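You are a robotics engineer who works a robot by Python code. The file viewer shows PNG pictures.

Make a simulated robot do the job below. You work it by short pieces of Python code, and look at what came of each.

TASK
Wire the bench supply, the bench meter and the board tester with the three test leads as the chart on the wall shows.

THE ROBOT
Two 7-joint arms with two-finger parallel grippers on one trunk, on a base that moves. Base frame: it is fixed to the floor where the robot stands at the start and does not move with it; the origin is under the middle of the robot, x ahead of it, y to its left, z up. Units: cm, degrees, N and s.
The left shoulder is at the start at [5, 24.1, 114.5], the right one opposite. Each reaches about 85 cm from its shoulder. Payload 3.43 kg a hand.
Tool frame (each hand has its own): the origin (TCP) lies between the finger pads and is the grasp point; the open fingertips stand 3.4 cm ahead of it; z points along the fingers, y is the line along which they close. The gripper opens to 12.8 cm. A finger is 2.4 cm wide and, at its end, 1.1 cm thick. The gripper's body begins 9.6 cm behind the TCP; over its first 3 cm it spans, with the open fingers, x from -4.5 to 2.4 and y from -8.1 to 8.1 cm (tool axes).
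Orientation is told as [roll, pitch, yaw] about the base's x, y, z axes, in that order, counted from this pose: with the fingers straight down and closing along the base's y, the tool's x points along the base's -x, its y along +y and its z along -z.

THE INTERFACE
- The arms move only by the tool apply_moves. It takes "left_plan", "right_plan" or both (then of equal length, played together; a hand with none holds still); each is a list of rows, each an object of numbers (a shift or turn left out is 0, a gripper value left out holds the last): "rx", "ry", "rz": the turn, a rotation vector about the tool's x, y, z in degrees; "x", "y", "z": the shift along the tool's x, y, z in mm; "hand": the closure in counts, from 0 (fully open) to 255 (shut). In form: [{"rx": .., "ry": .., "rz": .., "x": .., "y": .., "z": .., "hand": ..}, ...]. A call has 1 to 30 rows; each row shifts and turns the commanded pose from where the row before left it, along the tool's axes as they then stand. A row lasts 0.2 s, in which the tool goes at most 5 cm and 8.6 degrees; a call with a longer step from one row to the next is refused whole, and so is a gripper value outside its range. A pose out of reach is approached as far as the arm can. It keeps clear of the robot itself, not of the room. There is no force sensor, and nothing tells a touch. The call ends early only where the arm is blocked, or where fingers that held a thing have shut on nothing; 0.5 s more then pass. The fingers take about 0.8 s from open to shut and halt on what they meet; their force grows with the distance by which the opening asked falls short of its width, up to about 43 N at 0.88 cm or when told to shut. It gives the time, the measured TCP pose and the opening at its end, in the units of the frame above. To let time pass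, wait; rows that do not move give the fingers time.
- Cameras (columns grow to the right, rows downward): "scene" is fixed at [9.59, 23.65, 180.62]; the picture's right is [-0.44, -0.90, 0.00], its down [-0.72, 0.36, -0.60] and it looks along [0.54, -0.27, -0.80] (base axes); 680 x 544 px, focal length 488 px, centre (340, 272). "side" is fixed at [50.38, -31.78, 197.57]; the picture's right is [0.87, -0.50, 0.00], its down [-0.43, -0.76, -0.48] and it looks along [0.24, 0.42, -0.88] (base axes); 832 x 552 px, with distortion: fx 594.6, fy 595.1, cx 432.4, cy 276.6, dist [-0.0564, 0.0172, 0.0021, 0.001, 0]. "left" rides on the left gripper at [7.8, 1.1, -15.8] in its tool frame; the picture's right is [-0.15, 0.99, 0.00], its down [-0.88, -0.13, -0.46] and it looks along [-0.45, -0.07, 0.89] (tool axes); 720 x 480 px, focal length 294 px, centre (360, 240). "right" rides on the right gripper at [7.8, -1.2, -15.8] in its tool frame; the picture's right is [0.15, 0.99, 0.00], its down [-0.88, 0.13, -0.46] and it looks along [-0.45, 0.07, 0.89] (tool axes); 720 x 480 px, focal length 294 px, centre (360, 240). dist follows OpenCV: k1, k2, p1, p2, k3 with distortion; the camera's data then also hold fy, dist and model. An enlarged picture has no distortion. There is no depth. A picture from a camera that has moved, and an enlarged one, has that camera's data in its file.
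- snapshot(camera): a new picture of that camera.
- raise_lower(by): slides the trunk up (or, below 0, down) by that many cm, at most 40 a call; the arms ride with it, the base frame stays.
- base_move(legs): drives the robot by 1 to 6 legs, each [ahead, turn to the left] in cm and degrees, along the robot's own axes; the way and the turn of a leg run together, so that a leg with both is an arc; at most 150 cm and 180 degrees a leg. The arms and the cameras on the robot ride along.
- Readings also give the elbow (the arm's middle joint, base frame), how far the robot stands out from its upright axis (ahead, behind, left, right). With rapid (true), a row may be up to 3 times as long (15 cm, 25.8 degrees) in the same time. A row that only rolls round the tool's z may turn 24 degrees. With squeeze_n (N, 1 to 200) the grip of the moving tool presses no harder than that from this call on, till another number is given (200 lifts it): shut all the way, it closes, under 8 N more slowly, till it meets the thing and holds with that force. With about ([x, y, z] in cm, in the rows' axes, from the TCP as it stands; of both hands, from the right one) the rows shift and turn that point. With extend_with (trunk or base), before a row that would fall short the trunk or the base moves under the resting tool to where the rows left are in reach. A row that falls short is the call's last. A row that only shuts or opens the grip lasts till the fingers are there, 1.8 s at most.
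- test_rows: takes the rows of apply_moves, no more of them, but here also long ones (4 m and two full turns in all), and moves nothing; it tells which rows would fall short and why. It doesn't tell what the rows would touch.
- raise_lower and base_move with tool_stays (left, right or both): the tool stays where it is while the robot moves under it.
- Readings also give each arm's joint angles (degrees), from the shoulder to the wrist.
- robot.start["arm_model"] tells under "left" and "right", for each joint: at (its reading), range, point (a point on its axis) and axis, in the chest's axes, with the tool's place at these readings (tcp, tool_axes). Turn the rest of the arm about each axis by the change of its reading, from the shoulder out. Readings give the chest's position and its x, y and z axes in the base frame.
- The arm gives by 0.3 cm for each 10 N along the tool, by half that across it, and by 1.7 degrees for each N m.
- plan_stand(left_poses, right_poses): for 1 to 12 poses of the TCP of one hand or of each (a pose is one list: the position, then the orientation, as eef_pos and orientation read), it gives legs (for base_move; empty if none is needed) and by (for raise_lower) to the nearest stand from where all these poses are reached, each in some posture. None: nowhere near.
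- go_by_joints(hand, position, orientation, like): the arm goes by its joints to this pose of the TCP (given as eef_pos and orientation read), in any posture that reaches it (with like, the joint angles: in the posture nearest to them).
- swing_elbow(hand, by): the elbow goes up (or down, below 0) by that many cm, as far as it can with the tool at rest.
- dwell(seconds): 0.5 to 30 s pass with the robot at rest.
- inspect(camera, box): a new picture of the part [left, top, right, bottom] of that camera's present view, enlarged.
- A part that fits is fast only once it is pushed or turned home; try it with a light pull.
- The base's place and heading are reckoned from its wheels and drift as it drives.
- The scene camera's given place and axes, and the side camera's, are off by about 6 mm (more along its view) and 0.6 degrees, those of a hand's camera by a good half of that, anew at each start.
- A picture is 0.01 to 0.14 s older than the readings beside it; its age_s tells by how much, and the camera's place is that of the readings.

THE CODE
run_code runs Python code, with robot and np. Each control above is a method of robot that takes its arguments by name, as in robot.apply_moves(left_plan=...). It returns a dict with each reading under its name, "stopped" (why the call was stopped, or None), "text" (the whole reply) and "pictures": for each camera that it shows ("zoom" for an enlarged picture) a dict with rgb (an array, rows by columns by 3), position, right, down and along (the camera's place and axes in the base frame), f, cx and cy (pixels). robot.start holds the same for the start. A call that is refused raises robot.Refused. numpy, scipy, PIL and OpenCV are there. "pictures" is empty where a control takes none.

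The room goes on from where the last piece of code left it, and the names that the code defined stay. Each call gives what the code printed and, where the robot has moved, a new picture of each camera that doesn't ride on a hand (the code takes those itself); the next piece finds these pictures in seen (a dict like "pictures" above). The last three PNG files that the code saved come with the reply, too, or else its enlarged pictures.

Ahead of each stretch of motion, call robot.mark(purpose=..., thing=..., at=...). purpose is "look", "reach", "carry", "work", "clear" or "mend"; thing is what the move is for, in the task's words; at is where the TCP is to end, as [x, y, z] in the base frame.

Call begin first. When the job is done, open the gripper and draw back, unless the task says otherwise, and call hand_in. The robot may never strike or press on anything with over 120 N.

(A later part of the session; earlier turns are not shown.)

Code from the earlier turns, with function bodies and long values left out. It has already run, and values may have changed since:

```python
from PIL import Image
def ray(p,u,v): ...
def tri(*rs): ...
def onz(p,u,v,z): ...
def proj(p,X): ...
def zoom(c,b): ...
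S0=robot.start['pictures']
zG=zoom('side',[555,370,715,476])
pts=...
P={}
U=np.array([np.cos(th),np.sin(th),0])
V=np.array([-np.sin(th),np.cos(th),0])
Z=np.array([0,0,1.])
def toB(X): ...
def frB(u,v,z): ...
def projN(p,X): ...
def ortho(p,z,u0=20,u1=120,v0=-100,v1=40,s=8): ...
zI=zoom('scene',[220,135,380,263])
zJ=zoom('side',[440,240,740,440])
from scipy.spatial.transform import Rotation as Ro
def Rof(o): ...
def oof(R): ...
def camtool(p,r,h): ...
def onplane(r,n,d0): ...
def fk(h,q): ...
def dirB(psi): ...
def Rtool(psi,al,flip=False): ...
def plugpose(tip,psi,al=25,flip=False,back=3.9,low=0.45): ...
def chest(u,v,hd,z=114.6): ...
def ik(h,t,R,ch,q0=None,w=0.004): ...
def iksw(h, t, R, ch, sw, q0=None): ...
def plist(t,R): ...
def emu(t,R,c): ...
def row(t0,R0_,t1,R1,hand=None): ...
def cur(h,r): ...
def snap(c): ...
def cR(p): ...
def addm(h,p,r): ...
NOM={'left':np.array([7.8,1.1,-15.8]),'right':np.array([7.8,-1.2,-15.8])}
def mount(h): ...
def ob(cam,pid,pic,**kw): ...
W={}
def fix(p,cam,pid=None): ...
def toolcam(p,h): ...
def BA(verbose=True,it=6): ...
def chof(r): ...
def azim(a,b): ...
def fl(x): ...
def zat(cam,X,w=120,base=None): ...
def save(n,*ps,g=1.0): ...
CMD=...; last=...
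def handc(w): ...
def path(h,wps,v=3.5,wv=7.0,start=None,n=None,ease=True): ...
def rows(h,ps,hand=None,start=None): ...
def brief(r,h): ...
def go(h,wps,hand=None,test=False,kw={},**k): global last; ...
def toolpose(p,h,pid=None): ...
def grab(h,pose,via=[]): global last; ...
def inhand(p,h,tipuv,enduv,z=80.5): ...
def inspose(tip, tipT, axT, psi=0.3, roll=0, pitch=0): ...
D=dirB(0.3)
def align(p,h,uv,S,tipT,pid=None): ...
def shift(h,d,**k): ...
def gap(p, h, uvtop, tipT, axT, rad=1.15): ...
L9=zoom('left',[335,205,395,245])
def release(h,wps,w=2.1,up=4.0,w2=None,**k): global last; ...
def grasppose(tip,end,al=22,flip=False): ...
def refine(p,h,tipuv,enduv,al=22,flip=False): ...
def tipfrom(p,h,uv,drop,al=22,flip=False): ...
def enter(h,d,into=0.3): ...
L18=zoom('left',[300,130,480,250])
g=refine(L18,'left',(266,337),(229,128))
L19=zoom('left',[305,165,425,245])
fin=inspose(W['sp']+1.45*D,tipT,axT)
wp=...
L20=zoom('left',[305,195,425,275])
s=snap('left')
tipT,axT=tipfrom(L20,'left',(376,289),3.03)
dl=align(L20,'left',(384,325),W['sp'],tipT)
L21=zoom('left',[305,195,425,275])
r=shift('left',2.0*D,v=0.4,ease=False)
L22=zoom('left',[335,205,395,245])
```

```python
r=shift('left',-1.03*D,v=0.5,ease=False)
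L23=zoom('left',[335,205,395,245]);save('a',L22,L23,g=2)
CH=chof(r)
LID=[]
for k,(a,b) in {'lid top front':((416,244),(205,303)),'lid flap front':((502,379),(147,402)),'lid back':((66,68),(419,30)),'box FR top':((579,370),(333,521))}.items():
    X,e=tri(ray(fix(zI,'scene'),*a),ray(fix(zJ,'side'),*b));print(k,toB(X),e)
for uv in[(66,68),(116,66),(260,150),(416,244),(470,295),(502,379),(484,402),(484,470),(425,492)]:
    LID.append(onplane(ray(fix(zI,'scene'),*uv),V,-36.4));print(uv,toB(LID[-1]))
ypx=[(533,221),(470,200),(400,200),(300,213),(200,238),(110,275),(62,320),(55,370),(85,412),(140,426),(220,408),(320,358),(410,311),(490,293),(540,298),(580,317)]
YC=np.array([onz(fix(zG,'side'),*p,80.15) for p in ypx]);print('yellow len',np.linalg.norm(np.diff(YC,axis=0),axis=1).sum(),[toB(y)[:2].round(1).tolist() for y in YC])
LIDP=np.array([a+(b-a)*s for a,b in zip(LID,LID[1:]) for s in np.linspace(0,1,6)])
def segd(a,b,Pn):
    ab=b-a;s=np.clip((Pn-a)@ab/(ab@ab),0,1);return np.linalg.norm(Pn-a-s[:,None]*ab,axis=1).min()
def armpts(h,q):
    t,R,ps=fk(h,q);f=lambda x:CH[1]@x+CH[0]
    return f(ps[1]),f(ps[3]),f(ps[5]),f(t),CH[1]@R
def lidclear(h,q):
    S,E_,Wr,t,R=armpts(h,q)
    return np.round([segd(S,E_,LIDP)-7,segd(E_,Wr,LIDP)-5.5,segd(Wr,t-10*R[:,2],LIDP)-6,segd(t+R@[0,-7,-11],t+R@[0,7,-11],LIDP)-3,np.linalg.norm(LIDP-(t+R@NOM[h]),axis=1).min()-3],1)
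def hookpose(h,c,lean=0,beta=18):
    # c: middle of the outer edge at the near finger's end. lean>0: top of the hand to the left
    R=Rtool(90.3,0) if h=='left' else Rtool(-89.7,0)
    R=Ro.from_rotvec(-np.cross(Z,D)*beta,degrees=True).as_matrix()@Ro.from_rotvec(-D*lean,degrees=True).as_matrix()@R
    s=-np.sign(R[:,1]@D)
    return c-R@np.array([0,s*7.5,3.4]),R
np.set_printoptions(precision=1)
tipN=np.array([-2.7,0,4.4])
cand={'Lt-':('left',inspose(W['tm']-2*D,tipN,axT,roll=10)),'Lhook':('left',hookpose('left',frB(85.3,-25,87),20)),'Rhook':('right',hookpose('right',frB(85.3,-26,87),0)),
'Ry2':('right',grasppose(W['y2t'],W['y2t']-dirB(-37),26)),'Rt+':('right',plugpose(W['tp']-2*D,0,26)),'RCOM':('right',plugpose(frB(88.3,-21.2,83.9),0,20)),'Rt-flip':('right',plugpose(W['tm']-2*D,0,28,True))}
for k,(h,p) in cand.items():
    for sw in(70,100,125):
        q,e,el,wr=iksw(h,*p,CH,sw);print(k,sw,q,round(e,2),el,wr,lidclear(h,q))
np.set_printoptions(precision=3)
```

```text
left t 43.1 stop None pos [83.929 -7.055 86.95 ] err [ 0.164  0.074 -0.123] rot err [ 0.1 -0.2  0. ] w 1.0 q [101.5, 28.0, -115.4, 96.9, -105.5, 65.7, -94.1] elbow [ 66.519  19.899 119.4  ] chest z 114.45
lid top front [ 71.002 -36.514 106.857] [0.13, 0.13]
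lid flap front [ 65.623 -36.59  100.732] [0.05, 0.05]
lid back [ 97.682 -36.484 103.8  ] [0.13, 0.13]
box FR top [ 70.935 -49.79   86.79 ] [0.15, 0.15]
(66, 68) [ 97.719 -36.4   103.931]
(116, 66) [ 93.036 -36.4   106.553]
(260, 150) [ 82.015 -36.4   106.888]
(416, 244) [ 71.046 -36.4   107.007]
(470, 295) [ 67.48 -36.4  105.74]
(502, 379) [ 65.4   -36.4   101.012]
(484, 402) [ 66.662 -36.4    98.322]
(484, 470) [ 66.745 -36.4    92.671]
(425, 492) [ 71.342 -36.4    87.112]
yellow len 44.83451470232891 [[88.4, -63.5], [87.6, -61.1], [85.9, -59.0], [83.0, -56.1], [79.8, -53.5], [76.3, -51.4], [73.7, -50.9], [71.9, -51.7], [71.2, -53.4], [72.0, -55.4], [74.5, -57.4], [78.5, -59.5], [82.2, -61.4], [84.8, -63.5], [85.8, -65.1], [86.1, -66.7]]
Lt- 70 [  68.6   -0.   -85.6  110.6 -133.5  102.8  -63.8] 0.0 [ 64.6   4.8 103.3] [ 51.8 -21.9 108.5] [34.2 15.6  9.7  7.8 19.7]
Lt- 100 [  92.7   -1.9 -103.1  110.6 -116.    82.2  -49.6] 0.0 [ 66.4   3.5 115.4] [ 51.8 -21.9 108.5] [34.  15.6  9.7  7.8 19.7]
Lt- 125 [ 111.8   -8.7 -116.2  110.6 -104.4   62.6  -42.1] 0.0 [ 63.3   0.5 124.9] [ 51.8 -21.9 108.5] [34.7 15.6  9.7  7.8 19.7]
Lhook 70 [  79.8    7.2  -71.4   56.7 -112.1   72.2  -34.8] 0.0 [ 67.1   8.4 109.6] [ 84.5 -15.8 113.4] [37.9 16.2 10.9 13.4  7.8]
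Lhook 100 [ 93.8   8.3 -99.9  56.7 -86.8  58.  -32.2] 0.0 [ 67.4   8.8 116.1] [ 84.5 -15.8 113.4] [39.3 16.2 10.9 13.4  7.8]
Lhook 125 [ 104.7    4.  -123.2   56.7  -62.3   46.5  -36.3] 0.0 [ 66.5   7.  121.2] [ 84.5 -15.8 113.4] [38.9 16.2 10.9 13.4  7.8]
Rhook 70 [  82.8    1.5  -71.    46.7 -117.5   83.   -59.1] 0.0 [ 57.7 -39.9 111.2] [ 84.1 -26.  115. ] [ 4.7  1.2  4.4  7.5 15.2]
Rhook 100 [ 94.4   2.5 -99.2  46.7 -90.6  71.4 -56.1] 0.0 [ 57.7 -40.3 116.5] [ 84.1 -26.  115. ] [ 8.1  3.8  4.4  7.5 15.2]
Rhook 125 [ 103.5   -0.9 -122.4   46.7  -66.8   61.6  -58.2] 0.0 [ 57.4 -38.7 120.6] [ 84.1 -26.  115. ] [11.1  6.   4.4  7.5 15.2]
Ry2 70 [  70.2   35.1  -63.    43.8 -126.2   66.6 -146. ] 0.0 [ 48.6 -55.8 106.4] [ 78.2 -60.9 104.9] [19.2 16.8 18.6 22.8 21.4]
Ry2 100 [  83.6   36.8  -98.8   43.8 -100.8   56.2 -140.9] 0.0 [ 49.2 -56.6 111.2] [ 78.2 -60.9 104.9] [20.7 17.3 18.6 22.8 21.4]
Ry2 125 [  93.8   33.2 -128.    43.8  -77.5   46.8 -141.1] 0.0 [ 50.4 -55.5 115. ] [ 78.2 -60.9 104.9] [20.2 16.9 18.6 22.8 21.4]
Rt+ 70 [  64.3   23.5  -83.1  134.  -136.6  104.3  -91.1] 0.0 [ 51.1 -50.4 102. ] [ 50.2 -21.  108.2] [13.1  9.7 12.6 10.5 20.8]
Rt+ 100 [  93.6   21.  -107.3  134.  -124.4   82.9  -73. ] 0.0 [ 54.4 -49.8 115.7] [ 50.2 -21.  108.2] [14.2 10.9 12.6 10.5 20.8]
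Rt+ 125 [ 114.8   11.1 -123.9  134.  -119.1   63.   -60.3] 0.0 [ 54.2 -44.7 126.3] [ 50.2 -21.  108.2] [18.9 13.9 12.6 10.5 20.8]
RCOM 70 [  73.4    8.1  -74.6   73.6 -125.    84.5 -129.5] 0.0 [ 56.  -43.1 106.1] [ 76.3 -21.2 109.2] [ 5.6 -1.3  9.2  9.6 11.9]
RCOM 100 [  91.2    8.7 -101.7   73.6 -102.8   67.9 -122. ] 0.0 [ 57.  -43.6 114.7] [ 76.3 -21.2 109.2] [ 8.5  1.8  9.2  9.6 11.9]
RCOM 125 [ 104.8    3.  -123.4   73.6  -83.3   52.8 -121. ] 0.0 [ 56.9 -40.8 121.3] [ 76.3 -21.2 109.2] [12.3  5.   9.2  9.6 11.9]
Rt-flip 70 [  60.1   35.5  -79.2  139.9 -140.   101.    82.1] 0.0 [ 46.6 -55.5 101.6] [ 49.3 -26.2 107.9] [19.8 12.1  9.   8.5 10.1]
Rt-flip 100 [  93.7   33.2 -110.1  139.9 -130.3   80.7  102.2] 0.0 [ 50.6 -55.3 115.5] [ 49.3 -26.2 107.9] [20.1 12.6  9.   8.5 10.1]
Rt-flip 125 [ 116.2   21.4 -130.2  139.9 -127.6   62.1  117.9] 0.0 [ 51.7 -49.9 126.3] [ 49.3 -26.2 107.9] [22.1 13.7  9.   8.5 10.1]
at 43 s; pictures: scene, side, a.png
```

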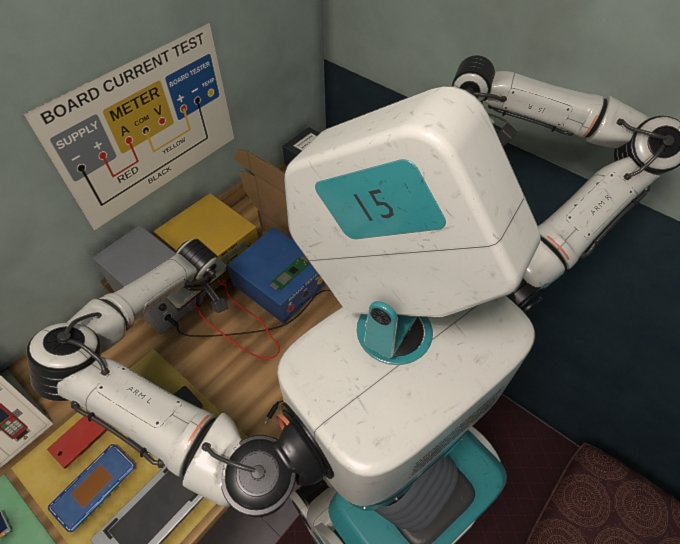

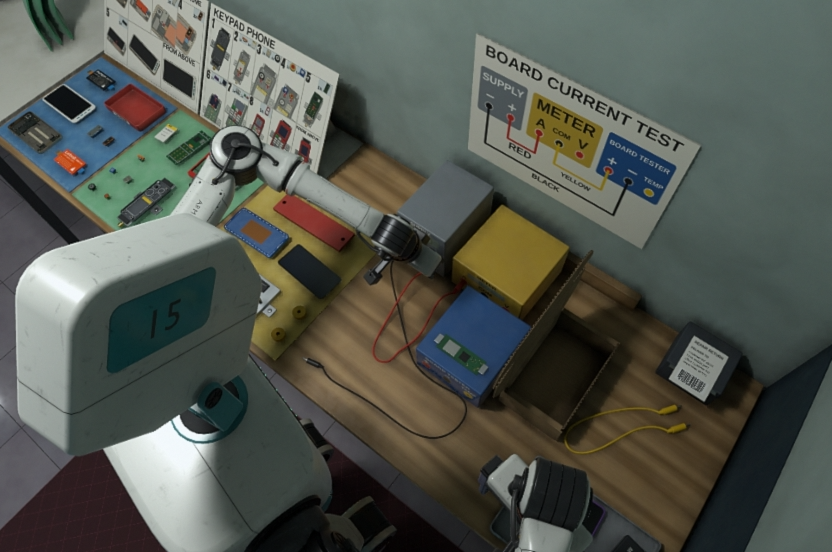

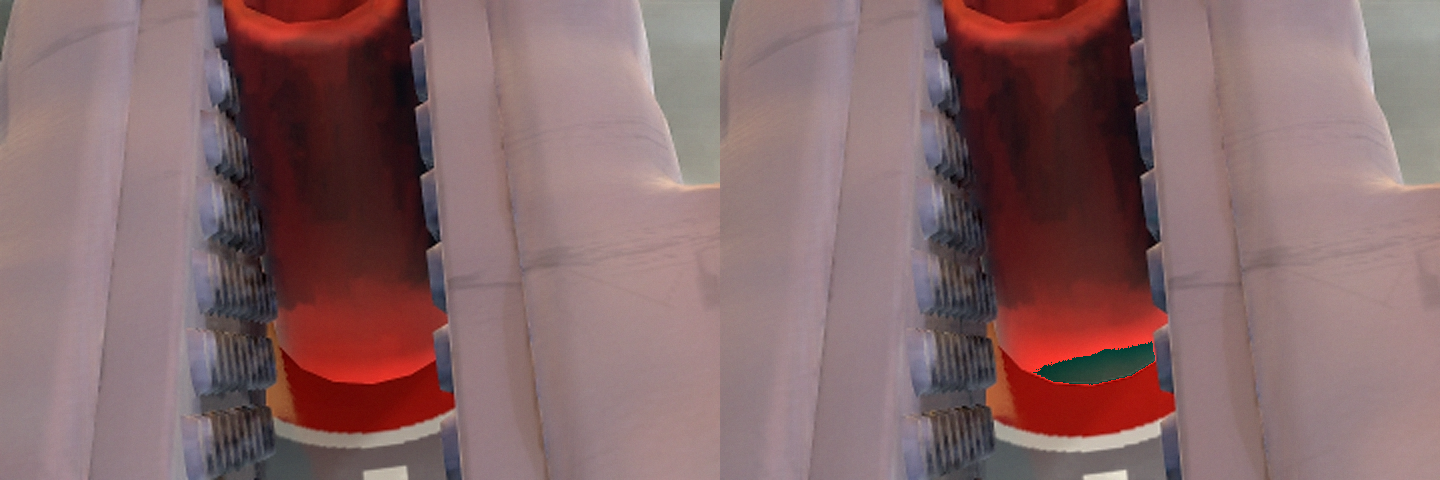

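```python
def save(n,*ps,g=1.0):
    hh=max(p['rgb'].shape[0] for p in ps)
    Image.fromarray(np.clip(np.hstack([np.pad(p['rgb'],((0,hh-p['rgb'].shape[0]),(0,0),(0,0))) for p in ps]).astype(float)*g,0,255).astype('u1')).save(n+'.png')
tg,Rg=grasppose(W['b2t'],W['b2e']);print(toB(tg))
wp0=[(frB(74,-6,92),Rtool(28,22)),(tg+5.5*Z+2*U,Rtool(95,22)),(tg+3*Z,Rg)]
wp1=[(tg,Rg),inspose(frB(55,0,86),tipN,axT,psi=88),inspose(frB(60,-16,87.5),tipN,axT,psi=32,roll=6),inspose(W['tm']-3*D+0.6*Z+1*V,tipN,axT,psi=4,roll=10),inspose(W['tm']+2.3*D,tipN,axT,roll=10)]
rs=rows('left',wp0+wp1);tr=robot.test_rows(left_plan=rs)['text'];print(tr)
if 'every row' in tr:
    THING=['red test lead'];NEXT=dict(purpose='reach',thing='black test lead, second plug',at=fl(tg))
    r=release('left',wp0,w=3.0,up=3.5)
    s=snap('left');L24=zoom('left',[300,130,480,250]);save('a',s,L24)
```

```text
[53.959 -2.628 83.702]
every row is in reach
opened 3.0 None
left t 47.6 stop None pos [54.014 -2.815 86.53 ] err [ 0.055 -0.187 -0.172] rot err [0.095 0.1   0.235] w 3.0 q [101.8, 17.4, -113.1, 125.9, -77.9, 84.7, 37.5] elbow [ 67.008  14.339 119.86 ] chest z 114.47
at 48 s; pictures: scene, side, a.png
```

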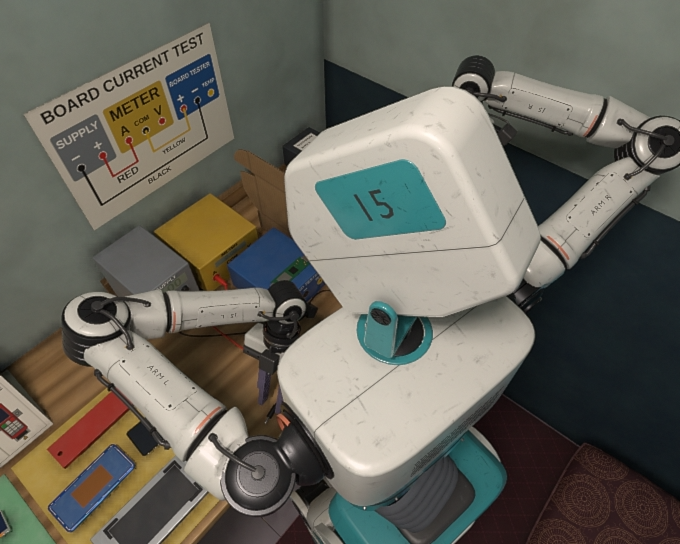

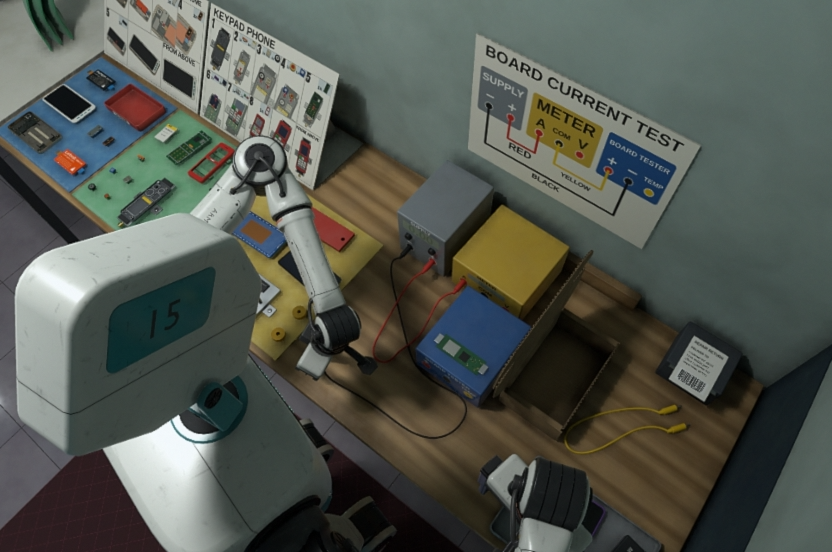

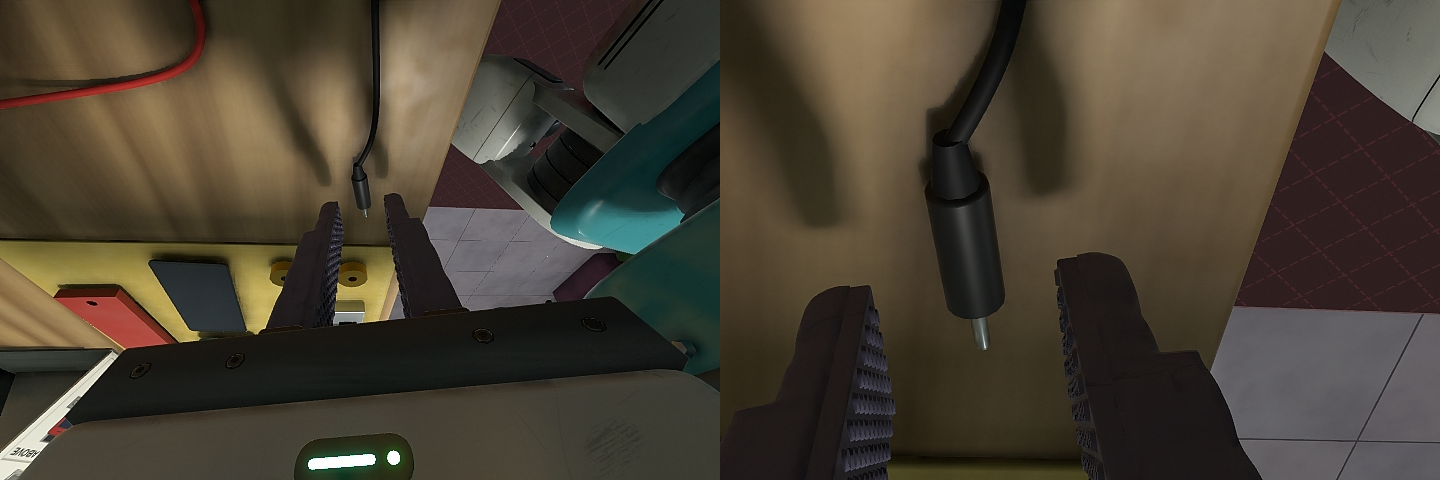

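```python
CH=chof(last);qa_=np.array(last['right_joint angles'])
def Rtilt(psi,beta,lean=0): return Ro.from_rotvec(-np.cross(Z,D)*beta,degrees=True).as_matrix()@Ro.from_rotvec(-D*lean,degrees=True).as_matrix()@Rtool(psi,0)
np.set_printoptions(precision=1)
for pI,sw in[((frB(62,-34,116),Rtilt(-45,18)),120),((frB(58,-38,113),Rtilt(-35,12)),118)]:
    q,e,el,wr=iksw('right',*pI,CH,sw);print(q,e,el,wr)
    for s in np.linspace(0,1,9):
        qq=qa_+(q-qa_)*s;S_,E_,Wr,t,R=armpts('right',qq)
        fd=min(segd(t+R@[0,y,-9],t+R@[0,y,3.4],LIDP) for y in(-7,7))
        print(toB(t),toB(E_),toB(Wr),oof(R),round(fd,1),lidclear('right',qq))
np.set_printoptions(precision=3)
print(toB(onz(fix(S0['side'],'side'),765,387,80)),toB(onz(fix(S0['side'],'side'),690,520,80)))
```

```text
[ 155.5   41.5 -118.7  114.1  -54.5   79.6  -84.7] 2.4640900493783905e-13 [ 34.2 -55.9 136.2] [ 54.7 -34.  138.4]
[ 49.1 -52.2 111. ] [ 20.8 -61.1 129.9] [ 49.1 -52.2 134.6] [ 0.  -0.  11.2] 18.6 [33.6 32.2 22.6 22.1 34. ]
[ 49.6 -52.6 109.9] [ 18.3 -63.  124.2] [ 46.4 -57.1 132.9] [13.1 -2.9 -0.7] 17.3 [33.6 34.6 23.9 23.4 34.6]
[ 51.8 -50.8 109.1] [ 19.2 -64.6 118.9] [ 46.4 -59.3 130.4] [25.2 -1.2 -7. ] 14.4 [33.6 34.2 22.3 22.7 32.9]
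[ 54.8 -47.  109.3] [ 22.9 -65.6 115.4] [ 48.8 -58.6 129. ] [33.5  2.1 -7.9] 10.7 [33.6 31.7 18.8 20.5 29.8]
[ 57.5 -42.1 110.5] [ 28.1 -65.9 114.9] [ 52.1 -55.2 129.4] [36.6  4.7 -6. ] 8.9 [33.5 28.4 15.  18.3 26.5]
[ 59.3 -37.1 112. ] [ 33.1 -65.2 117.6] [ 54.9 -49.8 131.4] [34.3  5.5 -4.5] 10.3 [32.9 26.1 12.7 16.6 24.6]
[ 60.2 -33.4 113.2] [ 36.4 -63.3 122.9] [ 56.1 -43.6 134.1] [27.5  3.5 -6.3] 9.5 [32.5 25.9 12.7 16.4 24.6]
[ 61.1 -32.1 114.2] [ 36.9 -60.2 129.6] [ 55.9 -37.9 136.4] [ 19.   -2.4 -12.7] 9.8 [33.  27.4 13.9 17.7 25.5]
[ 62. -34. 116.] [ 34.2 -55.9 136.2] [ 54.7 -34.  138.4] [ 13.  -12.6 -23.9] 10.8 [33.6 29.7 15.7 19.7 26.4]
[ 162.4   47.8 -129.3  120.1  -51.2   80.6 -100.3] 1.4456311087185097e-12 [ 30.6 -57.9 135. ] [ 53.1 -38.  136.1]
[ 49.1 -52.2 111. ] [ 20.8 -61.1 129.9] [ 49.1 -52.2 134.6] [ 0.  -0.  11.2] 18.6 [33.6 32.2 22.6 22.1 34. ]
[ 49.  -52.5 109.7] [ 18.  -62.8 124.5] [ 46.3 -56.9 132.7] [12.4 -2.5  1.2] 17.7 [33.6 34.5 23.9 23.4 34.9]
[ 50.7 -50.5 108.5] [ 18.5 -64.3 119.3] [ 46.  -58.9 130.1] [23.9 -1.4 -3.2] 15.1 [33.6 34.  22.4 22.7 33.4]
[ 53.1 -46.8 108.4] [ 21.8 -65.4 115.9] [ 48.1 -58.1 128.4] [31.8  0.7 -2.6] 12.0 [33.6 31.4 19.  20.5 30.5]
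[ 55.3 -42.1 109.1] [ 26.4 -65.9 115.3] [ 51.1 -54.9 128.5] [34.7  2.4  0.7] 10.4 [33.6 28.1 15.3 18.2 27.3]
[ 56.6 -37.8 110.1] [ 30.9 -65.5 117.7] [ 53.5 -50.  130.1] [32.   2.9  3.5] 11.4 [33.3 25.7 12.9 16.6 25.2]
[ 57.2 -35.1 110.8] [ 33.7 -64.1 122.7] [ 54.5 -44.6 132.2] [24.7  1.9  2.9] 11.2 [33.1 25.1 12.3 16.2 24.7]
[ 57.7 -35.  111.4] [ 33.7 -61.5 129. ] [ 54.3 -40.3 134.2] [15.1 -2.  -2.5] 11.3 [33.5 26.1 13.  16.8 25.2]
[ 58. -38. 113.] [ 30.6 -57.9 135. ] [ 53.1 -38.  136.1] [  7.   -9.8 -13.1] 8.0 [33.6 28.1 14.7 17.8 26. ]
[106.877 -78.798  80.   ] [ 73.744 -77.888  80.   ]
at 48 s; pictures: none, as the robot has not moved
```

```python
HK=hookpose('right',frB(85.3,-25.8,87),8,20)
robot.mark(purpose='reach',thing='board tester, to steady it',at=fl(HK[0]))
ok=False
for pI,sw in[((frB(59,-35,115),Rtilt(-42,16)),112),((frB(57,-38,114),Rtilt(-35,12)),112),((frB(55,-42,114),Rtilt(-30,10)),110)]:
    q,e,el,wr=iksw('right',*pI,CH,sw);print(q,e,el,wr)
    try:
        r=robot.go_by_joints(hand='right',position=fl(pI[0]),orientation=fl(oof(pI[1])),like=fl(q));ok=True;break
    except robot.Refused as ex: print(ex)
def simpath(h,ps,q):
    for p in ps:
        q,e,el,wr=ik(h,*p,CH,q,w=0.002);S_,E_,Wr,t,R=armpts(h,q)
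        fd=min(segd(t+R@[0,y,-9],t+R@[0,y,3.4],LIDP) for y in(-7,7))
        print(toB(t).round(1),q.round(0),round(e,2),el.round(1),wr.round(1),round(fd,1),lidclear(h,q))
if ok:
    last=r;CMD['right']=pI;brief(r,'right');brief(r,'left');CH=chof(r)
    wpR=[(frB(66,-25.5,114),Rtilt(-62,19,4)),(frB(82,-24,106),Rtilt(-84,20,8)),(HK[0]+6*Z-1.0*D,HK[1])]
    simpath('right',path('right',wpR+[HK]),r['right_joint angles'])
    go('right',wpR+[HK],test=True)
```

```text
[ 151.543   47.732 -111.754  119.085  -56.226   85.458  -83.95 ] 3.721145765518838e-14 [ 33.935 -58.336 133.655] [ 52.498 -35.036 137.686]
right t 52.5 stop None pos [ 59.036 -34.931 115.13 ] err [0.036 0.069 0.13 ] rot err [-0.042  0.03   0.177] w 12.78 q [146.6, 49.1, -105.9, 119.2, -58.3, 88.5, -81.9] elbow [ 34.846 -58.812 132.48 ] chest z 114.41
left t 52.5 stop None pos [54.061 -2.78  86.58 ] err [ 0.102 -0.152 -0.122] rot err [0.057 0.1   0.143] w 3.0 q [101.9, 17.6, -112.9, 125.9, -77.8, 84.9, 37.4] elbow [ 67.212  14.178 120.01 ] chest z 114.41
[ 60.  -32.8 115. ] [ 146.   44. -106.  118.  -58.   86.  -76.] 0.0 [ 36.5 -57.3 133.8] [ 53.2 -32.6 137.6] 11.3 [33.3 29.6 15.8 19.7 27.1]
[ 61.8 -29.4 114.8] [ 146.   36. -106.  115.  -59.   83.  -67.] 0.0 [ 38.8 -54.2 135.7] [ 54.7 -28.8 137.3] 11.0 [33.  29.3 15.7 19.6 27.1]
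[ 63.9 -26.8 114.4] [ 145.   29. -107.  111.  -60.   81.  -60.] 0.0 [ 40.8 -51.3 137. ] [ 56.4 -25.7 136.8] 10.6 [32.4 29.  15.8 19.3 27.3]
[ 66.1 -25.5 114. ] [ 144.   24. -109.  107.  -61.   79.  -55.] 0.0 [ 42.3 -49.2 137.5] [ 58.4 -23.9 136.2] 10.2 [31.9 28.4 15.6 18.7 27. ]
[ 68.7 -25.  113.2] [ 142.   21. -111.  102.  -62.   78.  -52.] 0.0 [ 43.8 -47.7 137.3] [ 60.9 -23.1 135.4] 9.4 [31.1 27.2 14.6 17.4 26.2]
[ 71.7 -24.6 111.9] [ 139.   17. -113.   97.  -64.   76.  -50.] 0.0 [ 45.6 -46.2 136.7] [ 63.8 -22.4 134.1] 9.2 [30.  25.5 13.3 15.8 25.1]
[ 74.9 -24.3 110.3] [ 136.   14. -115.   91.  -66.   75.  -48.] 0.0 [ 47.6 -44.6 135.7] [ 66.9 -21.8 132.4] 10.0 [28.5 23.6 12.3 14.3 23.9]
[ 78.  -24.1 108.5] [ 132.   10. -117.   85.  -67.   73.  -46.] 0.0 [ 49.5 -42.9 134.4] [ 70.1 -21.3 130.5] 10.9 [26.7 21.5 11.4 12.9 23. ]
[ 81.  -24.  106.6] [ 128.    6. -119.   78.  -68.   72.  -45.] 0.0 [ 51.3 -41.3 132.8] [ 73.  -20.9 128.6] 11.8 [24.6 19.6 10.4 12.  22.4]
[ 83.8 -24.1 104.8] [ 124.    3. -120.   70.  -69.   71.  -46.] 0.0 [ 53.  -40.  130.9] [ 75.8 -20.9 126.8] 12.2 [22.2 17.7  9.4 11.4 21.6]
[ 86.8 -24.6 102.8] [ 119.    0. -121.   62.  -69.   70.  -48.] 0.0 [ 54.5 -38.7 128.6] [ 78.8 -21.4 124.7] 12.1 [19.3 15.5  8.2 10.4 20.4]
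[ 89.3 -25.2 100.5] [ 114.   -2. -122.   54.  -70.   69.  -51.] 0.0 [ 55.8 -37.5 126.1] [ 81.2 -21.9 122.4] 11.6 [16.5 13.2  7.   9.7 19.2]
[ 90.5 -25.3  97.8] [ 110.   -4. -123.   50.  -70.   68.  -51.] 0.0 [ 56.6 -36.8 124.1] [ 82.5 -22.1 119.8] 11.6 [14.3 11.   6.5  9.6 18.4]
[ 91.1 -25.3  94.5] [ 107.   -5. -125.   48.  -72.   65.  -51.] 0.0 [ 57.2 -36.3 122.1] [ 83.1 -22.1 116.5] 12.2 [12.3  8.8  6.8  9.6 18. ]
[ 91.2 -25.3  92.7] [ 105.   -6. -126.   47.  -72.   64.  -50.] 0.0 [ 57.4 -36.2 121.2] [ 83.2 -22.1 114.7] 12.5 [11.4  7.6  7.   9.7 18. ]
15 TEST every row is in reach
at 52 s; pictures: scene, side
```

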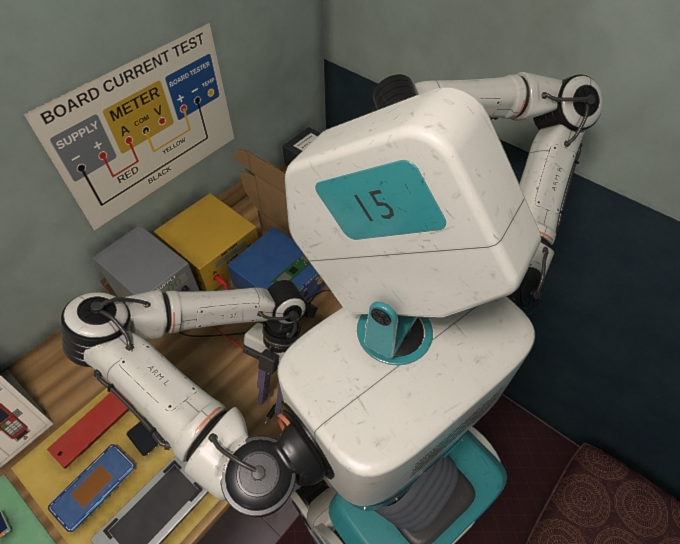

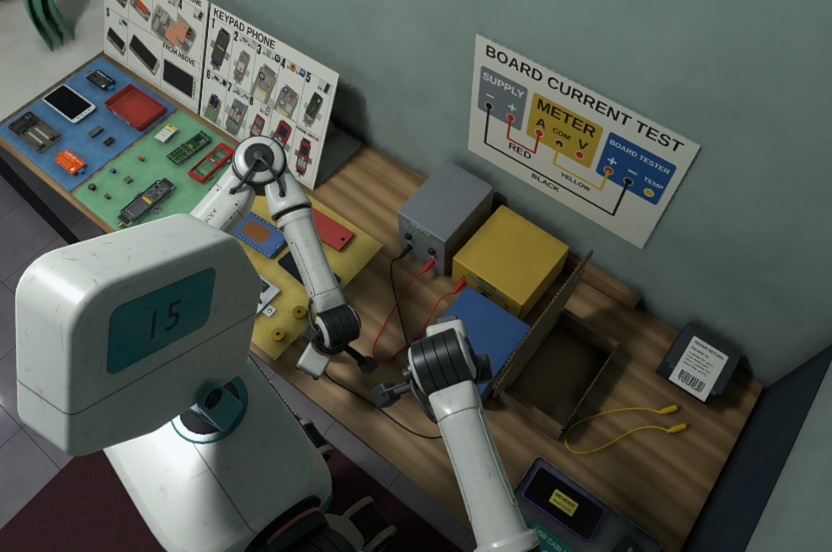

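```python
sR2=snap('right');addm('right',sR2,last);R2a=zat('right',W['tm'],150,sR2)
r=go('right',wpR[:2]+[(HK[0]+4.5*Z-0.6*D,HK[1])])
CH=chof(r);print(lidclear('right',r['right_joint angles']))
sR3=snap('right');addm('right',sR3,r)
S25=zat('scene',frB(85.5,-25,89),110)
save('a',sR2,R2a);save('b',sR3);save('c',S25,g=1.3)
```

```text
right t 56.4 stop None pos [ 90.511 -25.238  97.14 ] err [-0.082  0.061 -0.089] rot err [-0.013  0.185  0.119] w 12.78 q [109.9, -3.9, -123.7, 50.5, -70.7, 66.8, -50.1] elbow [ 56.651 -36.822 123.62 ] chest z 114.41
[14.1 10.6  6.5  9.6 18.3]
at 56 s; pictures: scene, side, a.png, b.png, c.png
```

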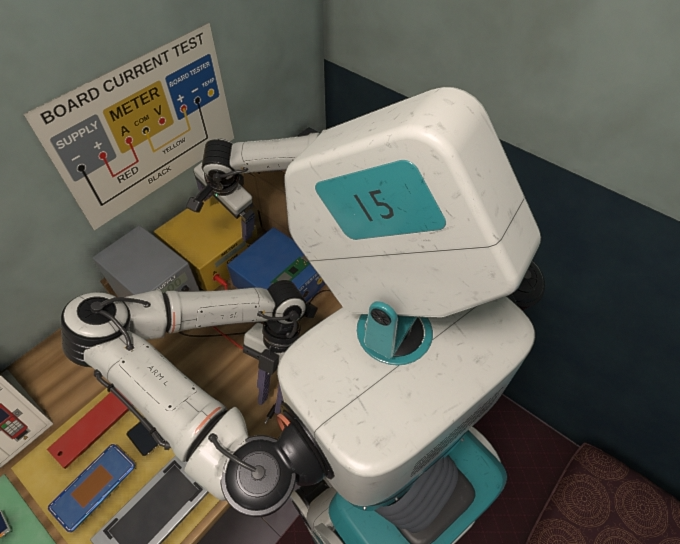

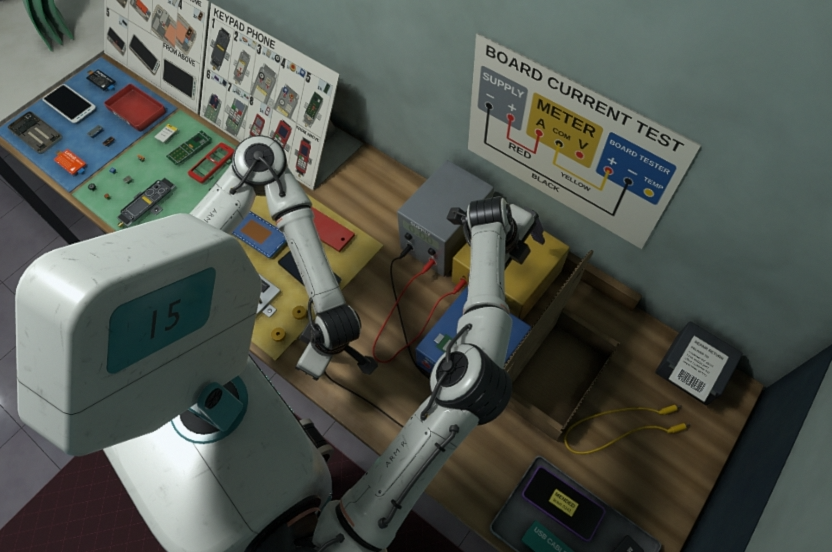

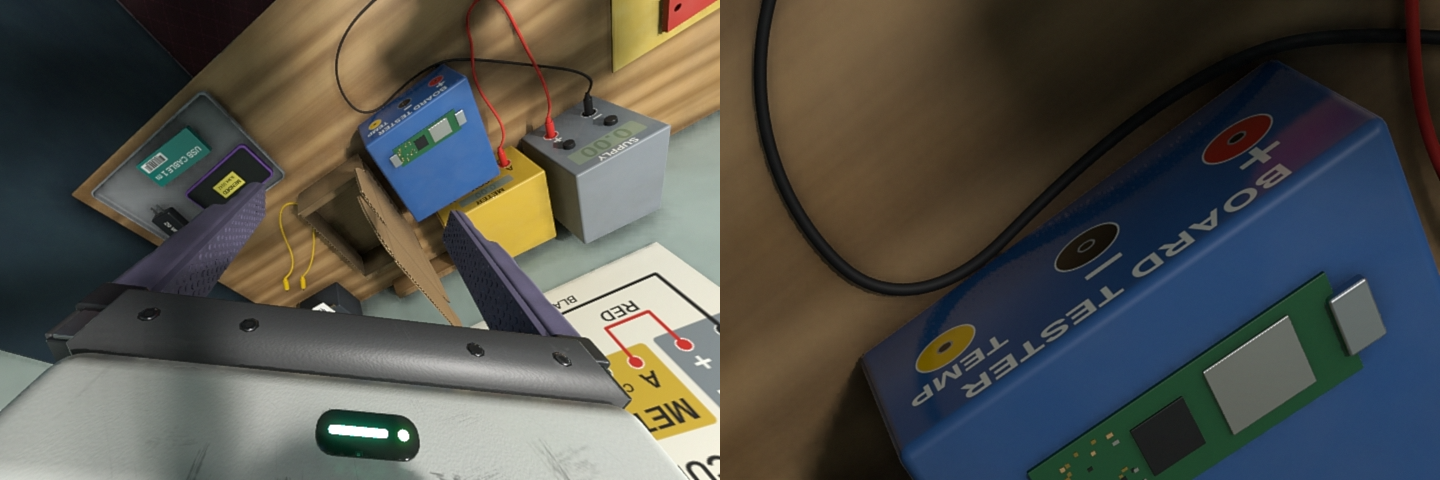

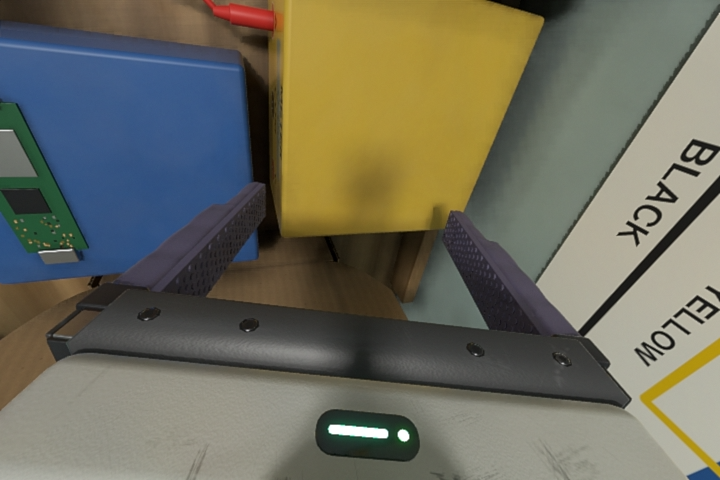

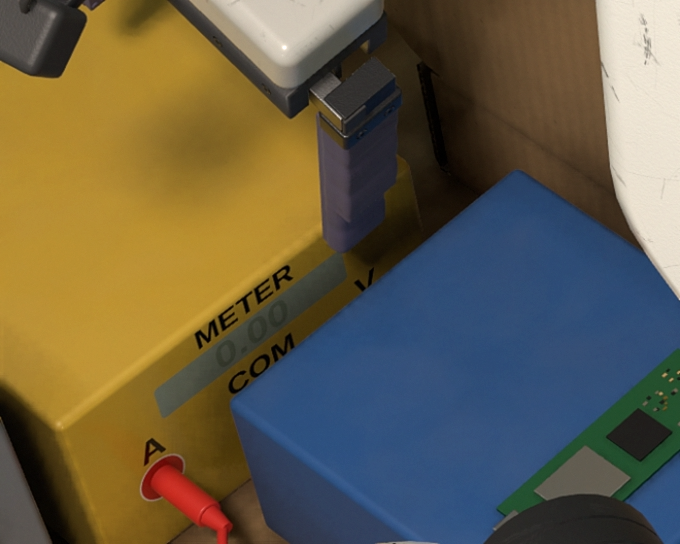

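```python
R3a=zoom('right',[170,140,365,270]);R3b=zoom('right',[180,0,375,130])
ob('right',2,R2a,tp=(517,139),tm=(367,247),tt=(225,349))
BA(['tp','tm','tt','A'])
save('a',R3a,R3b,g=1.5)
```

```text
chi2 39.79886659833538 140
scene [-0.281  0.13   0.522  0.04   0.336  0.537]
side [-0.099  0.177 -0.173  0.15  -0.313  0.03 ]
left [-0.213 -0.032  0.432 -0.168  0.165 -0.293]
right [ 0.241  0.003 -0.157 -0.46  -0.131 -0.139]
A [ 86.936 -15.611  83.894] [0.07  0.055 0.086]
tm [ 66.898 -26.167  83.912] [0.061 0.061 0.106]
tp [ 66.852 -20.967  83.917] [0.056 0.064 0.103]
tt [ 66.963 -31.363  83.905] [0.073 0.061 0.115]
[]
tool res 0.056451627413021316
at 56 s; pictures: a.png
```

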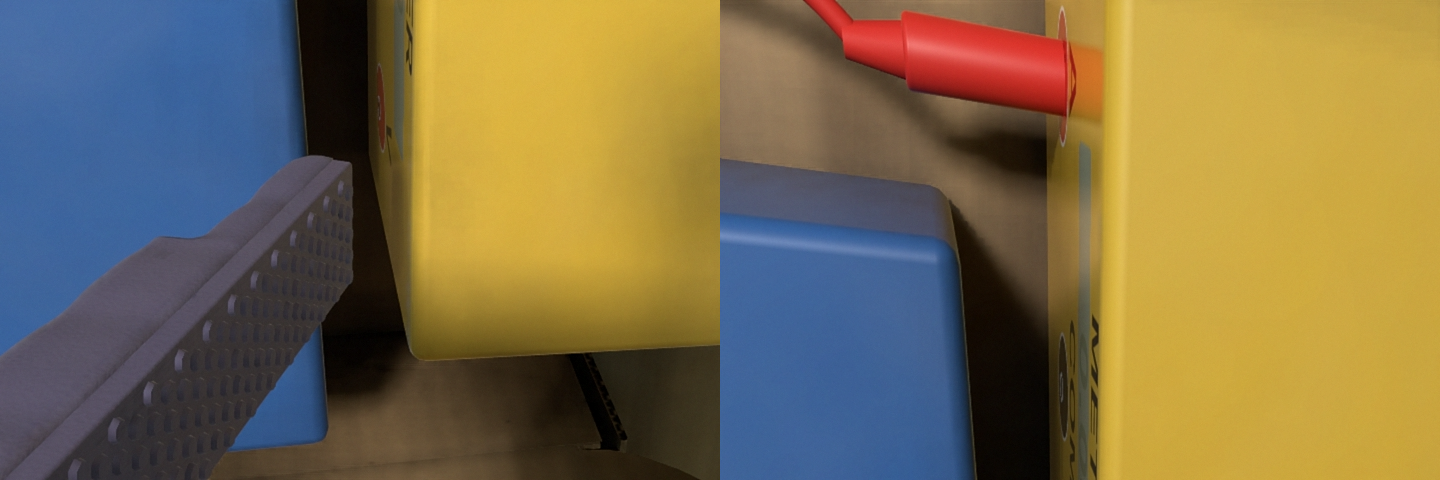

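```python
qa=fix(R3a,'right');qb=fix(R3b,'right');print('cam',toB(qa['position']))
for uv in[(297,10),(306,140),(327,425),(280,447)]:print('tester back',toB(onz(qa,*uv,88.1)))
for uv in[(240,275),(256,470)]:print('tester back',toB(onz(qb,*uv,88.1)))
for uv in[(412,20),(411,330)]:print('meter face top',toB(onz(qa,*uv,90)))
print('V',toB(onz(qa,380,108,83.9)),'COM',toB(onz(qb,342,386,83.9)),'A',toB(onz(qb,343,77,83.9)),'A rear',toB(onz(qb,123,39,83.9)))
t,R=toolpose(R3a,'right');print('err',toB(t-CMD['right'][0]))
for X in([1.2,-7.5,3.4],[-1.2,-7.5,3.4],[0,-6.4,3.4],[0,-7.5,1.5],[0,6.4,3.4]):print(X,toB(t+R@X),proj(fix(S25,'scene'),t+R@X),proj(qa,t+R@X))
for k,(a,b) in pts.items():
    if k[:7] in('tes top','met top'):
        X,e=tri(ray(fix(a[0],'scene'),*a[1:]),ray(fix(b[0],'side'),*b[1:]));P[k]=X;print(k,toB(X),e)
```

```text
cam [ 84.431 -15.306 110.596]
tester back [ 84.814 -23.042  88.1  ]
tester back [ 84.827 -25.793  88.1  ]
tester back [ 84.893 -33.536  88.1  ]
tester back [ 83.748 -34.118  88.1  ]
tester back [ 84.751 -18.67   88.1  ]
tester back [ 84.806 -21.953  88.1  ]
meter face top [ 86.789 -22.49   90.   ]
meter face top [ 86.745 -29.48   90.   ]
V [ 86.699 -26.88   83.9  ] COM [ 86.784 -21.264  83.9  ] A [ 86.914 -15.689  83.9  ] A rear [ 83.087 -15.707  83.9  ]
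err [-0.181  0.008 -0.126]
[1.2, -7.5, 3.4] [ 84.568 -24.592  91.221] [342.321 255.406] [294.937 152.901]
[-1.2, -7.5, 3.4] [ 84.466 -26.97   91.53 ] [387.94  216.023] [297.956 273.757]
[0, -6.4, 3.4] [ 85.551 -25.777  91.751] [345.327 216.258] [355.871 223.22 ]
[0, -7.5, 1.5] [ 83.873 -25.524  93.144] [364.92  217.537] [259.668 252.293]
[0, 6.4, 3.4] [ 97.58  -25.725  96.125] [116.436  -6.974] [1016.937  315.134]
met top FL [ 87.143 -12.488  90.265] [0.01, 0.01]
tes top BL [ 84.578 -18.226  88.162] [0.02, 0.02]
tes top FL [ 67.042 -18.398  88.27 ] [0.04, 0.04]
tes top FR [ 66.998 -33.941  88.411] [0.04, 0.04]
tes top BR [ 84.791 -33.827  88.178] [0.02, 0.02]
at 56 s; pictures: none, as the robot has not moved
```

```python
W['C']=frB(86.96,-21.19,83.9)
t,R=CMD['right']
r=go('right',[(t+0.7*D-2.2*Z,R),(t+0.8*D-4.4*Z,R)],v=1.2,ease=False)
R4=zoom('right',[190,150,340,250]);S26=zat('scene',frB(85.5,-25,89),110)
L25=zoom('left',[300,130,480,250])
save('a',R4,S26,g=1.4);save('b',L25)
```

```text
right t 57.5 stop None pos [ 91.264 -25.355  92.81 ] err [-0.13  -0.06  -0.019] rot err [-0.013  0.185  0.119] w 12.78 q [104.8, -5.4, -125.0, 47.2, -72.7, 63.8, -50.2] elbow [ 57.632 -36.179 121.34 ] chest z 114.42
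at 58 s; pictures: scene, side, a.png, b.png
```

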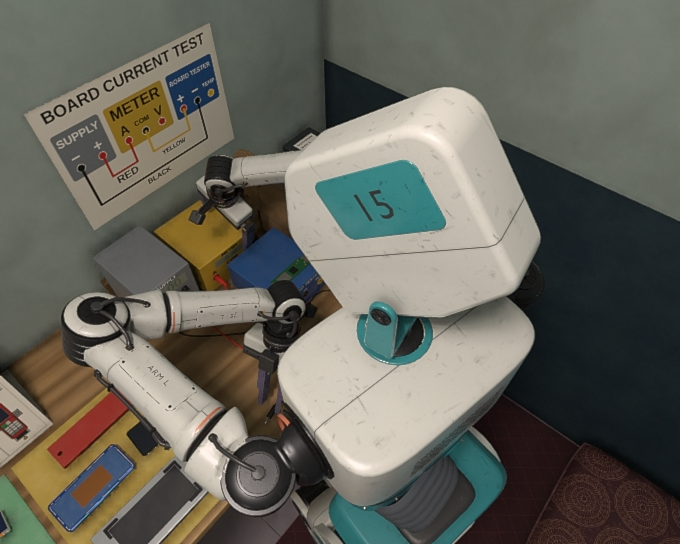

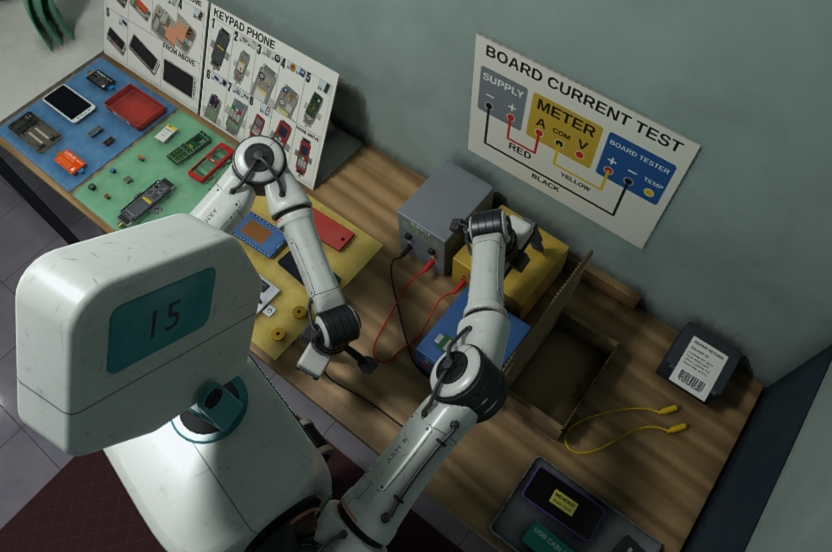

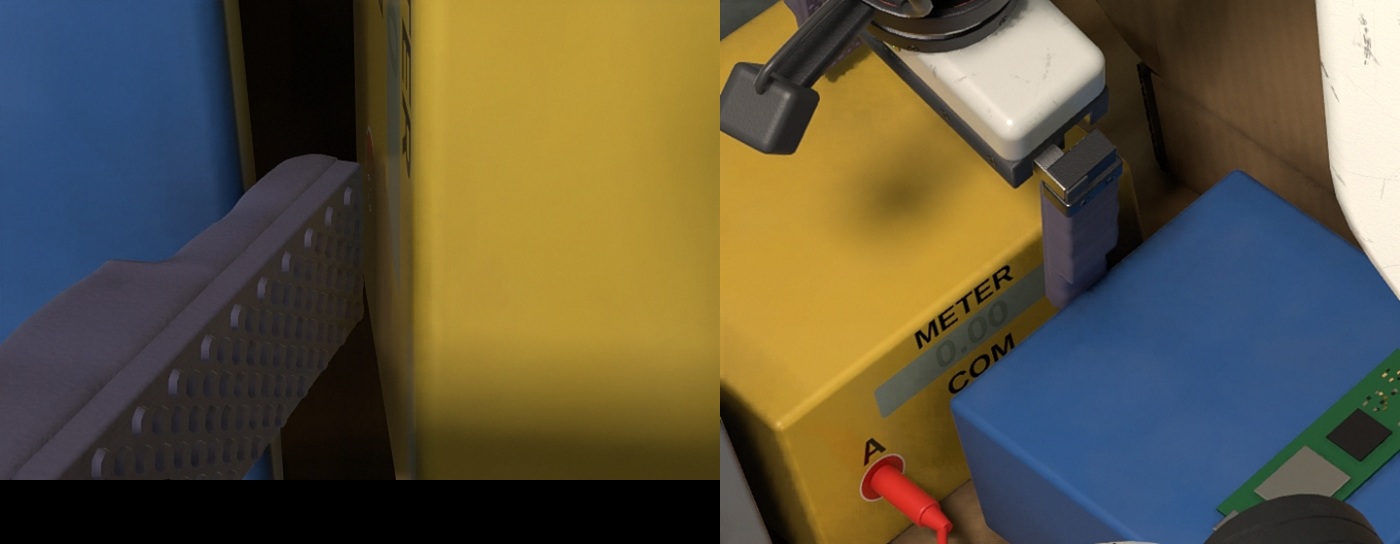

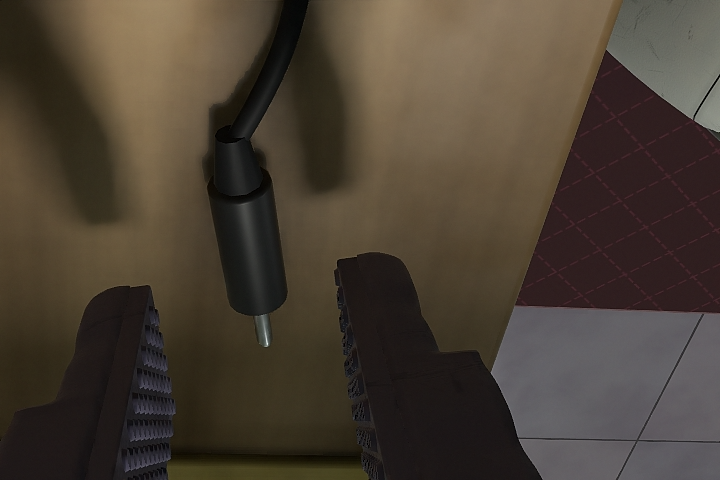

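```python
g=refine(L25,'left',(264,343),(230,134))
robot.mark(purpose='reach',thing='black test lead, second plug',at=fl(g[0]))
wp=[inspose(frB(56,1,87),tipN,axT,psi=88),inspose(frB(62,-15,89.5),tipN,axT,psi=32,roll=6),inspose(W['tm']-2.8*D+1.0*Z+1*V,tipN,axT,psi=4,roll=10),inspose(W['tm']-0.8*D,tipN,axT,roll=10)]
tr=robot.test_rows(left_plan=rows('left',[g]+wp+[inspose(W['tm']+3*D,tipN,axT,roll=10)]))['text'];print(tr)
assert 'every row' in tr
r=grab('left',g);zg=r['left_eef_pos'][2]
L26=zoom('left',[305,165,425,245]);addm('left',L26,r);print(toB(toolpose(L26,'left')[0]))
assert 0.9<r['left_gripper_width']<1.25
fin=inspose(W['tm']+1.45*D,tipN,axT,roll=10)
robot.mark(purpose='carry',thing='black test lead to board tester minus',at=fl(fin[0]))
r=go('left',wp)
L27=zoom('left',[305,195,425,275]);addm('left',L27,r);s=snap('left');L27b=zoom('left',[255,180,480,330])
save('a',L26,L27,g=1.3);save('b',s,L27b)
```

```text
tip [53.034  1.337 80.52 ] end [54.196 -3.669 80.52 ] len 5.139006171166011 az 103.06821948935303 tool err [ 0.083 -0.151 -0.175] grasp [53.969 -2.687 83.702]
every row is in reach
left t 59.0 stop None pos [53.792 -2.647 83.66 ] err [-0.094 -0.111 -0.042] rot err [ 0.026 -0.     0.063] w 1.03 q [98.5, 16.7, -116.2, 124.9, -82.3, 82.8, 38.3] elbow [ 67.521  13.434 118.15 ] chest z 114.41
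[53.869 -2.483 83.701]
left t 62.8 stop None pos [ 62.038 -25.621  86.89 ] err [ 0.094  0.039 -0.044] rot err [ 0.174 -0.129  0.132] w 1.04 q [101.6, -3.5, -110.3, 109.4, -110.9, 71.8, -47.7] elbow [ 65.661   3.066 119.98 ] chest z 114.58
at 63 s; pictures: scene, side, a.png, b.png
```

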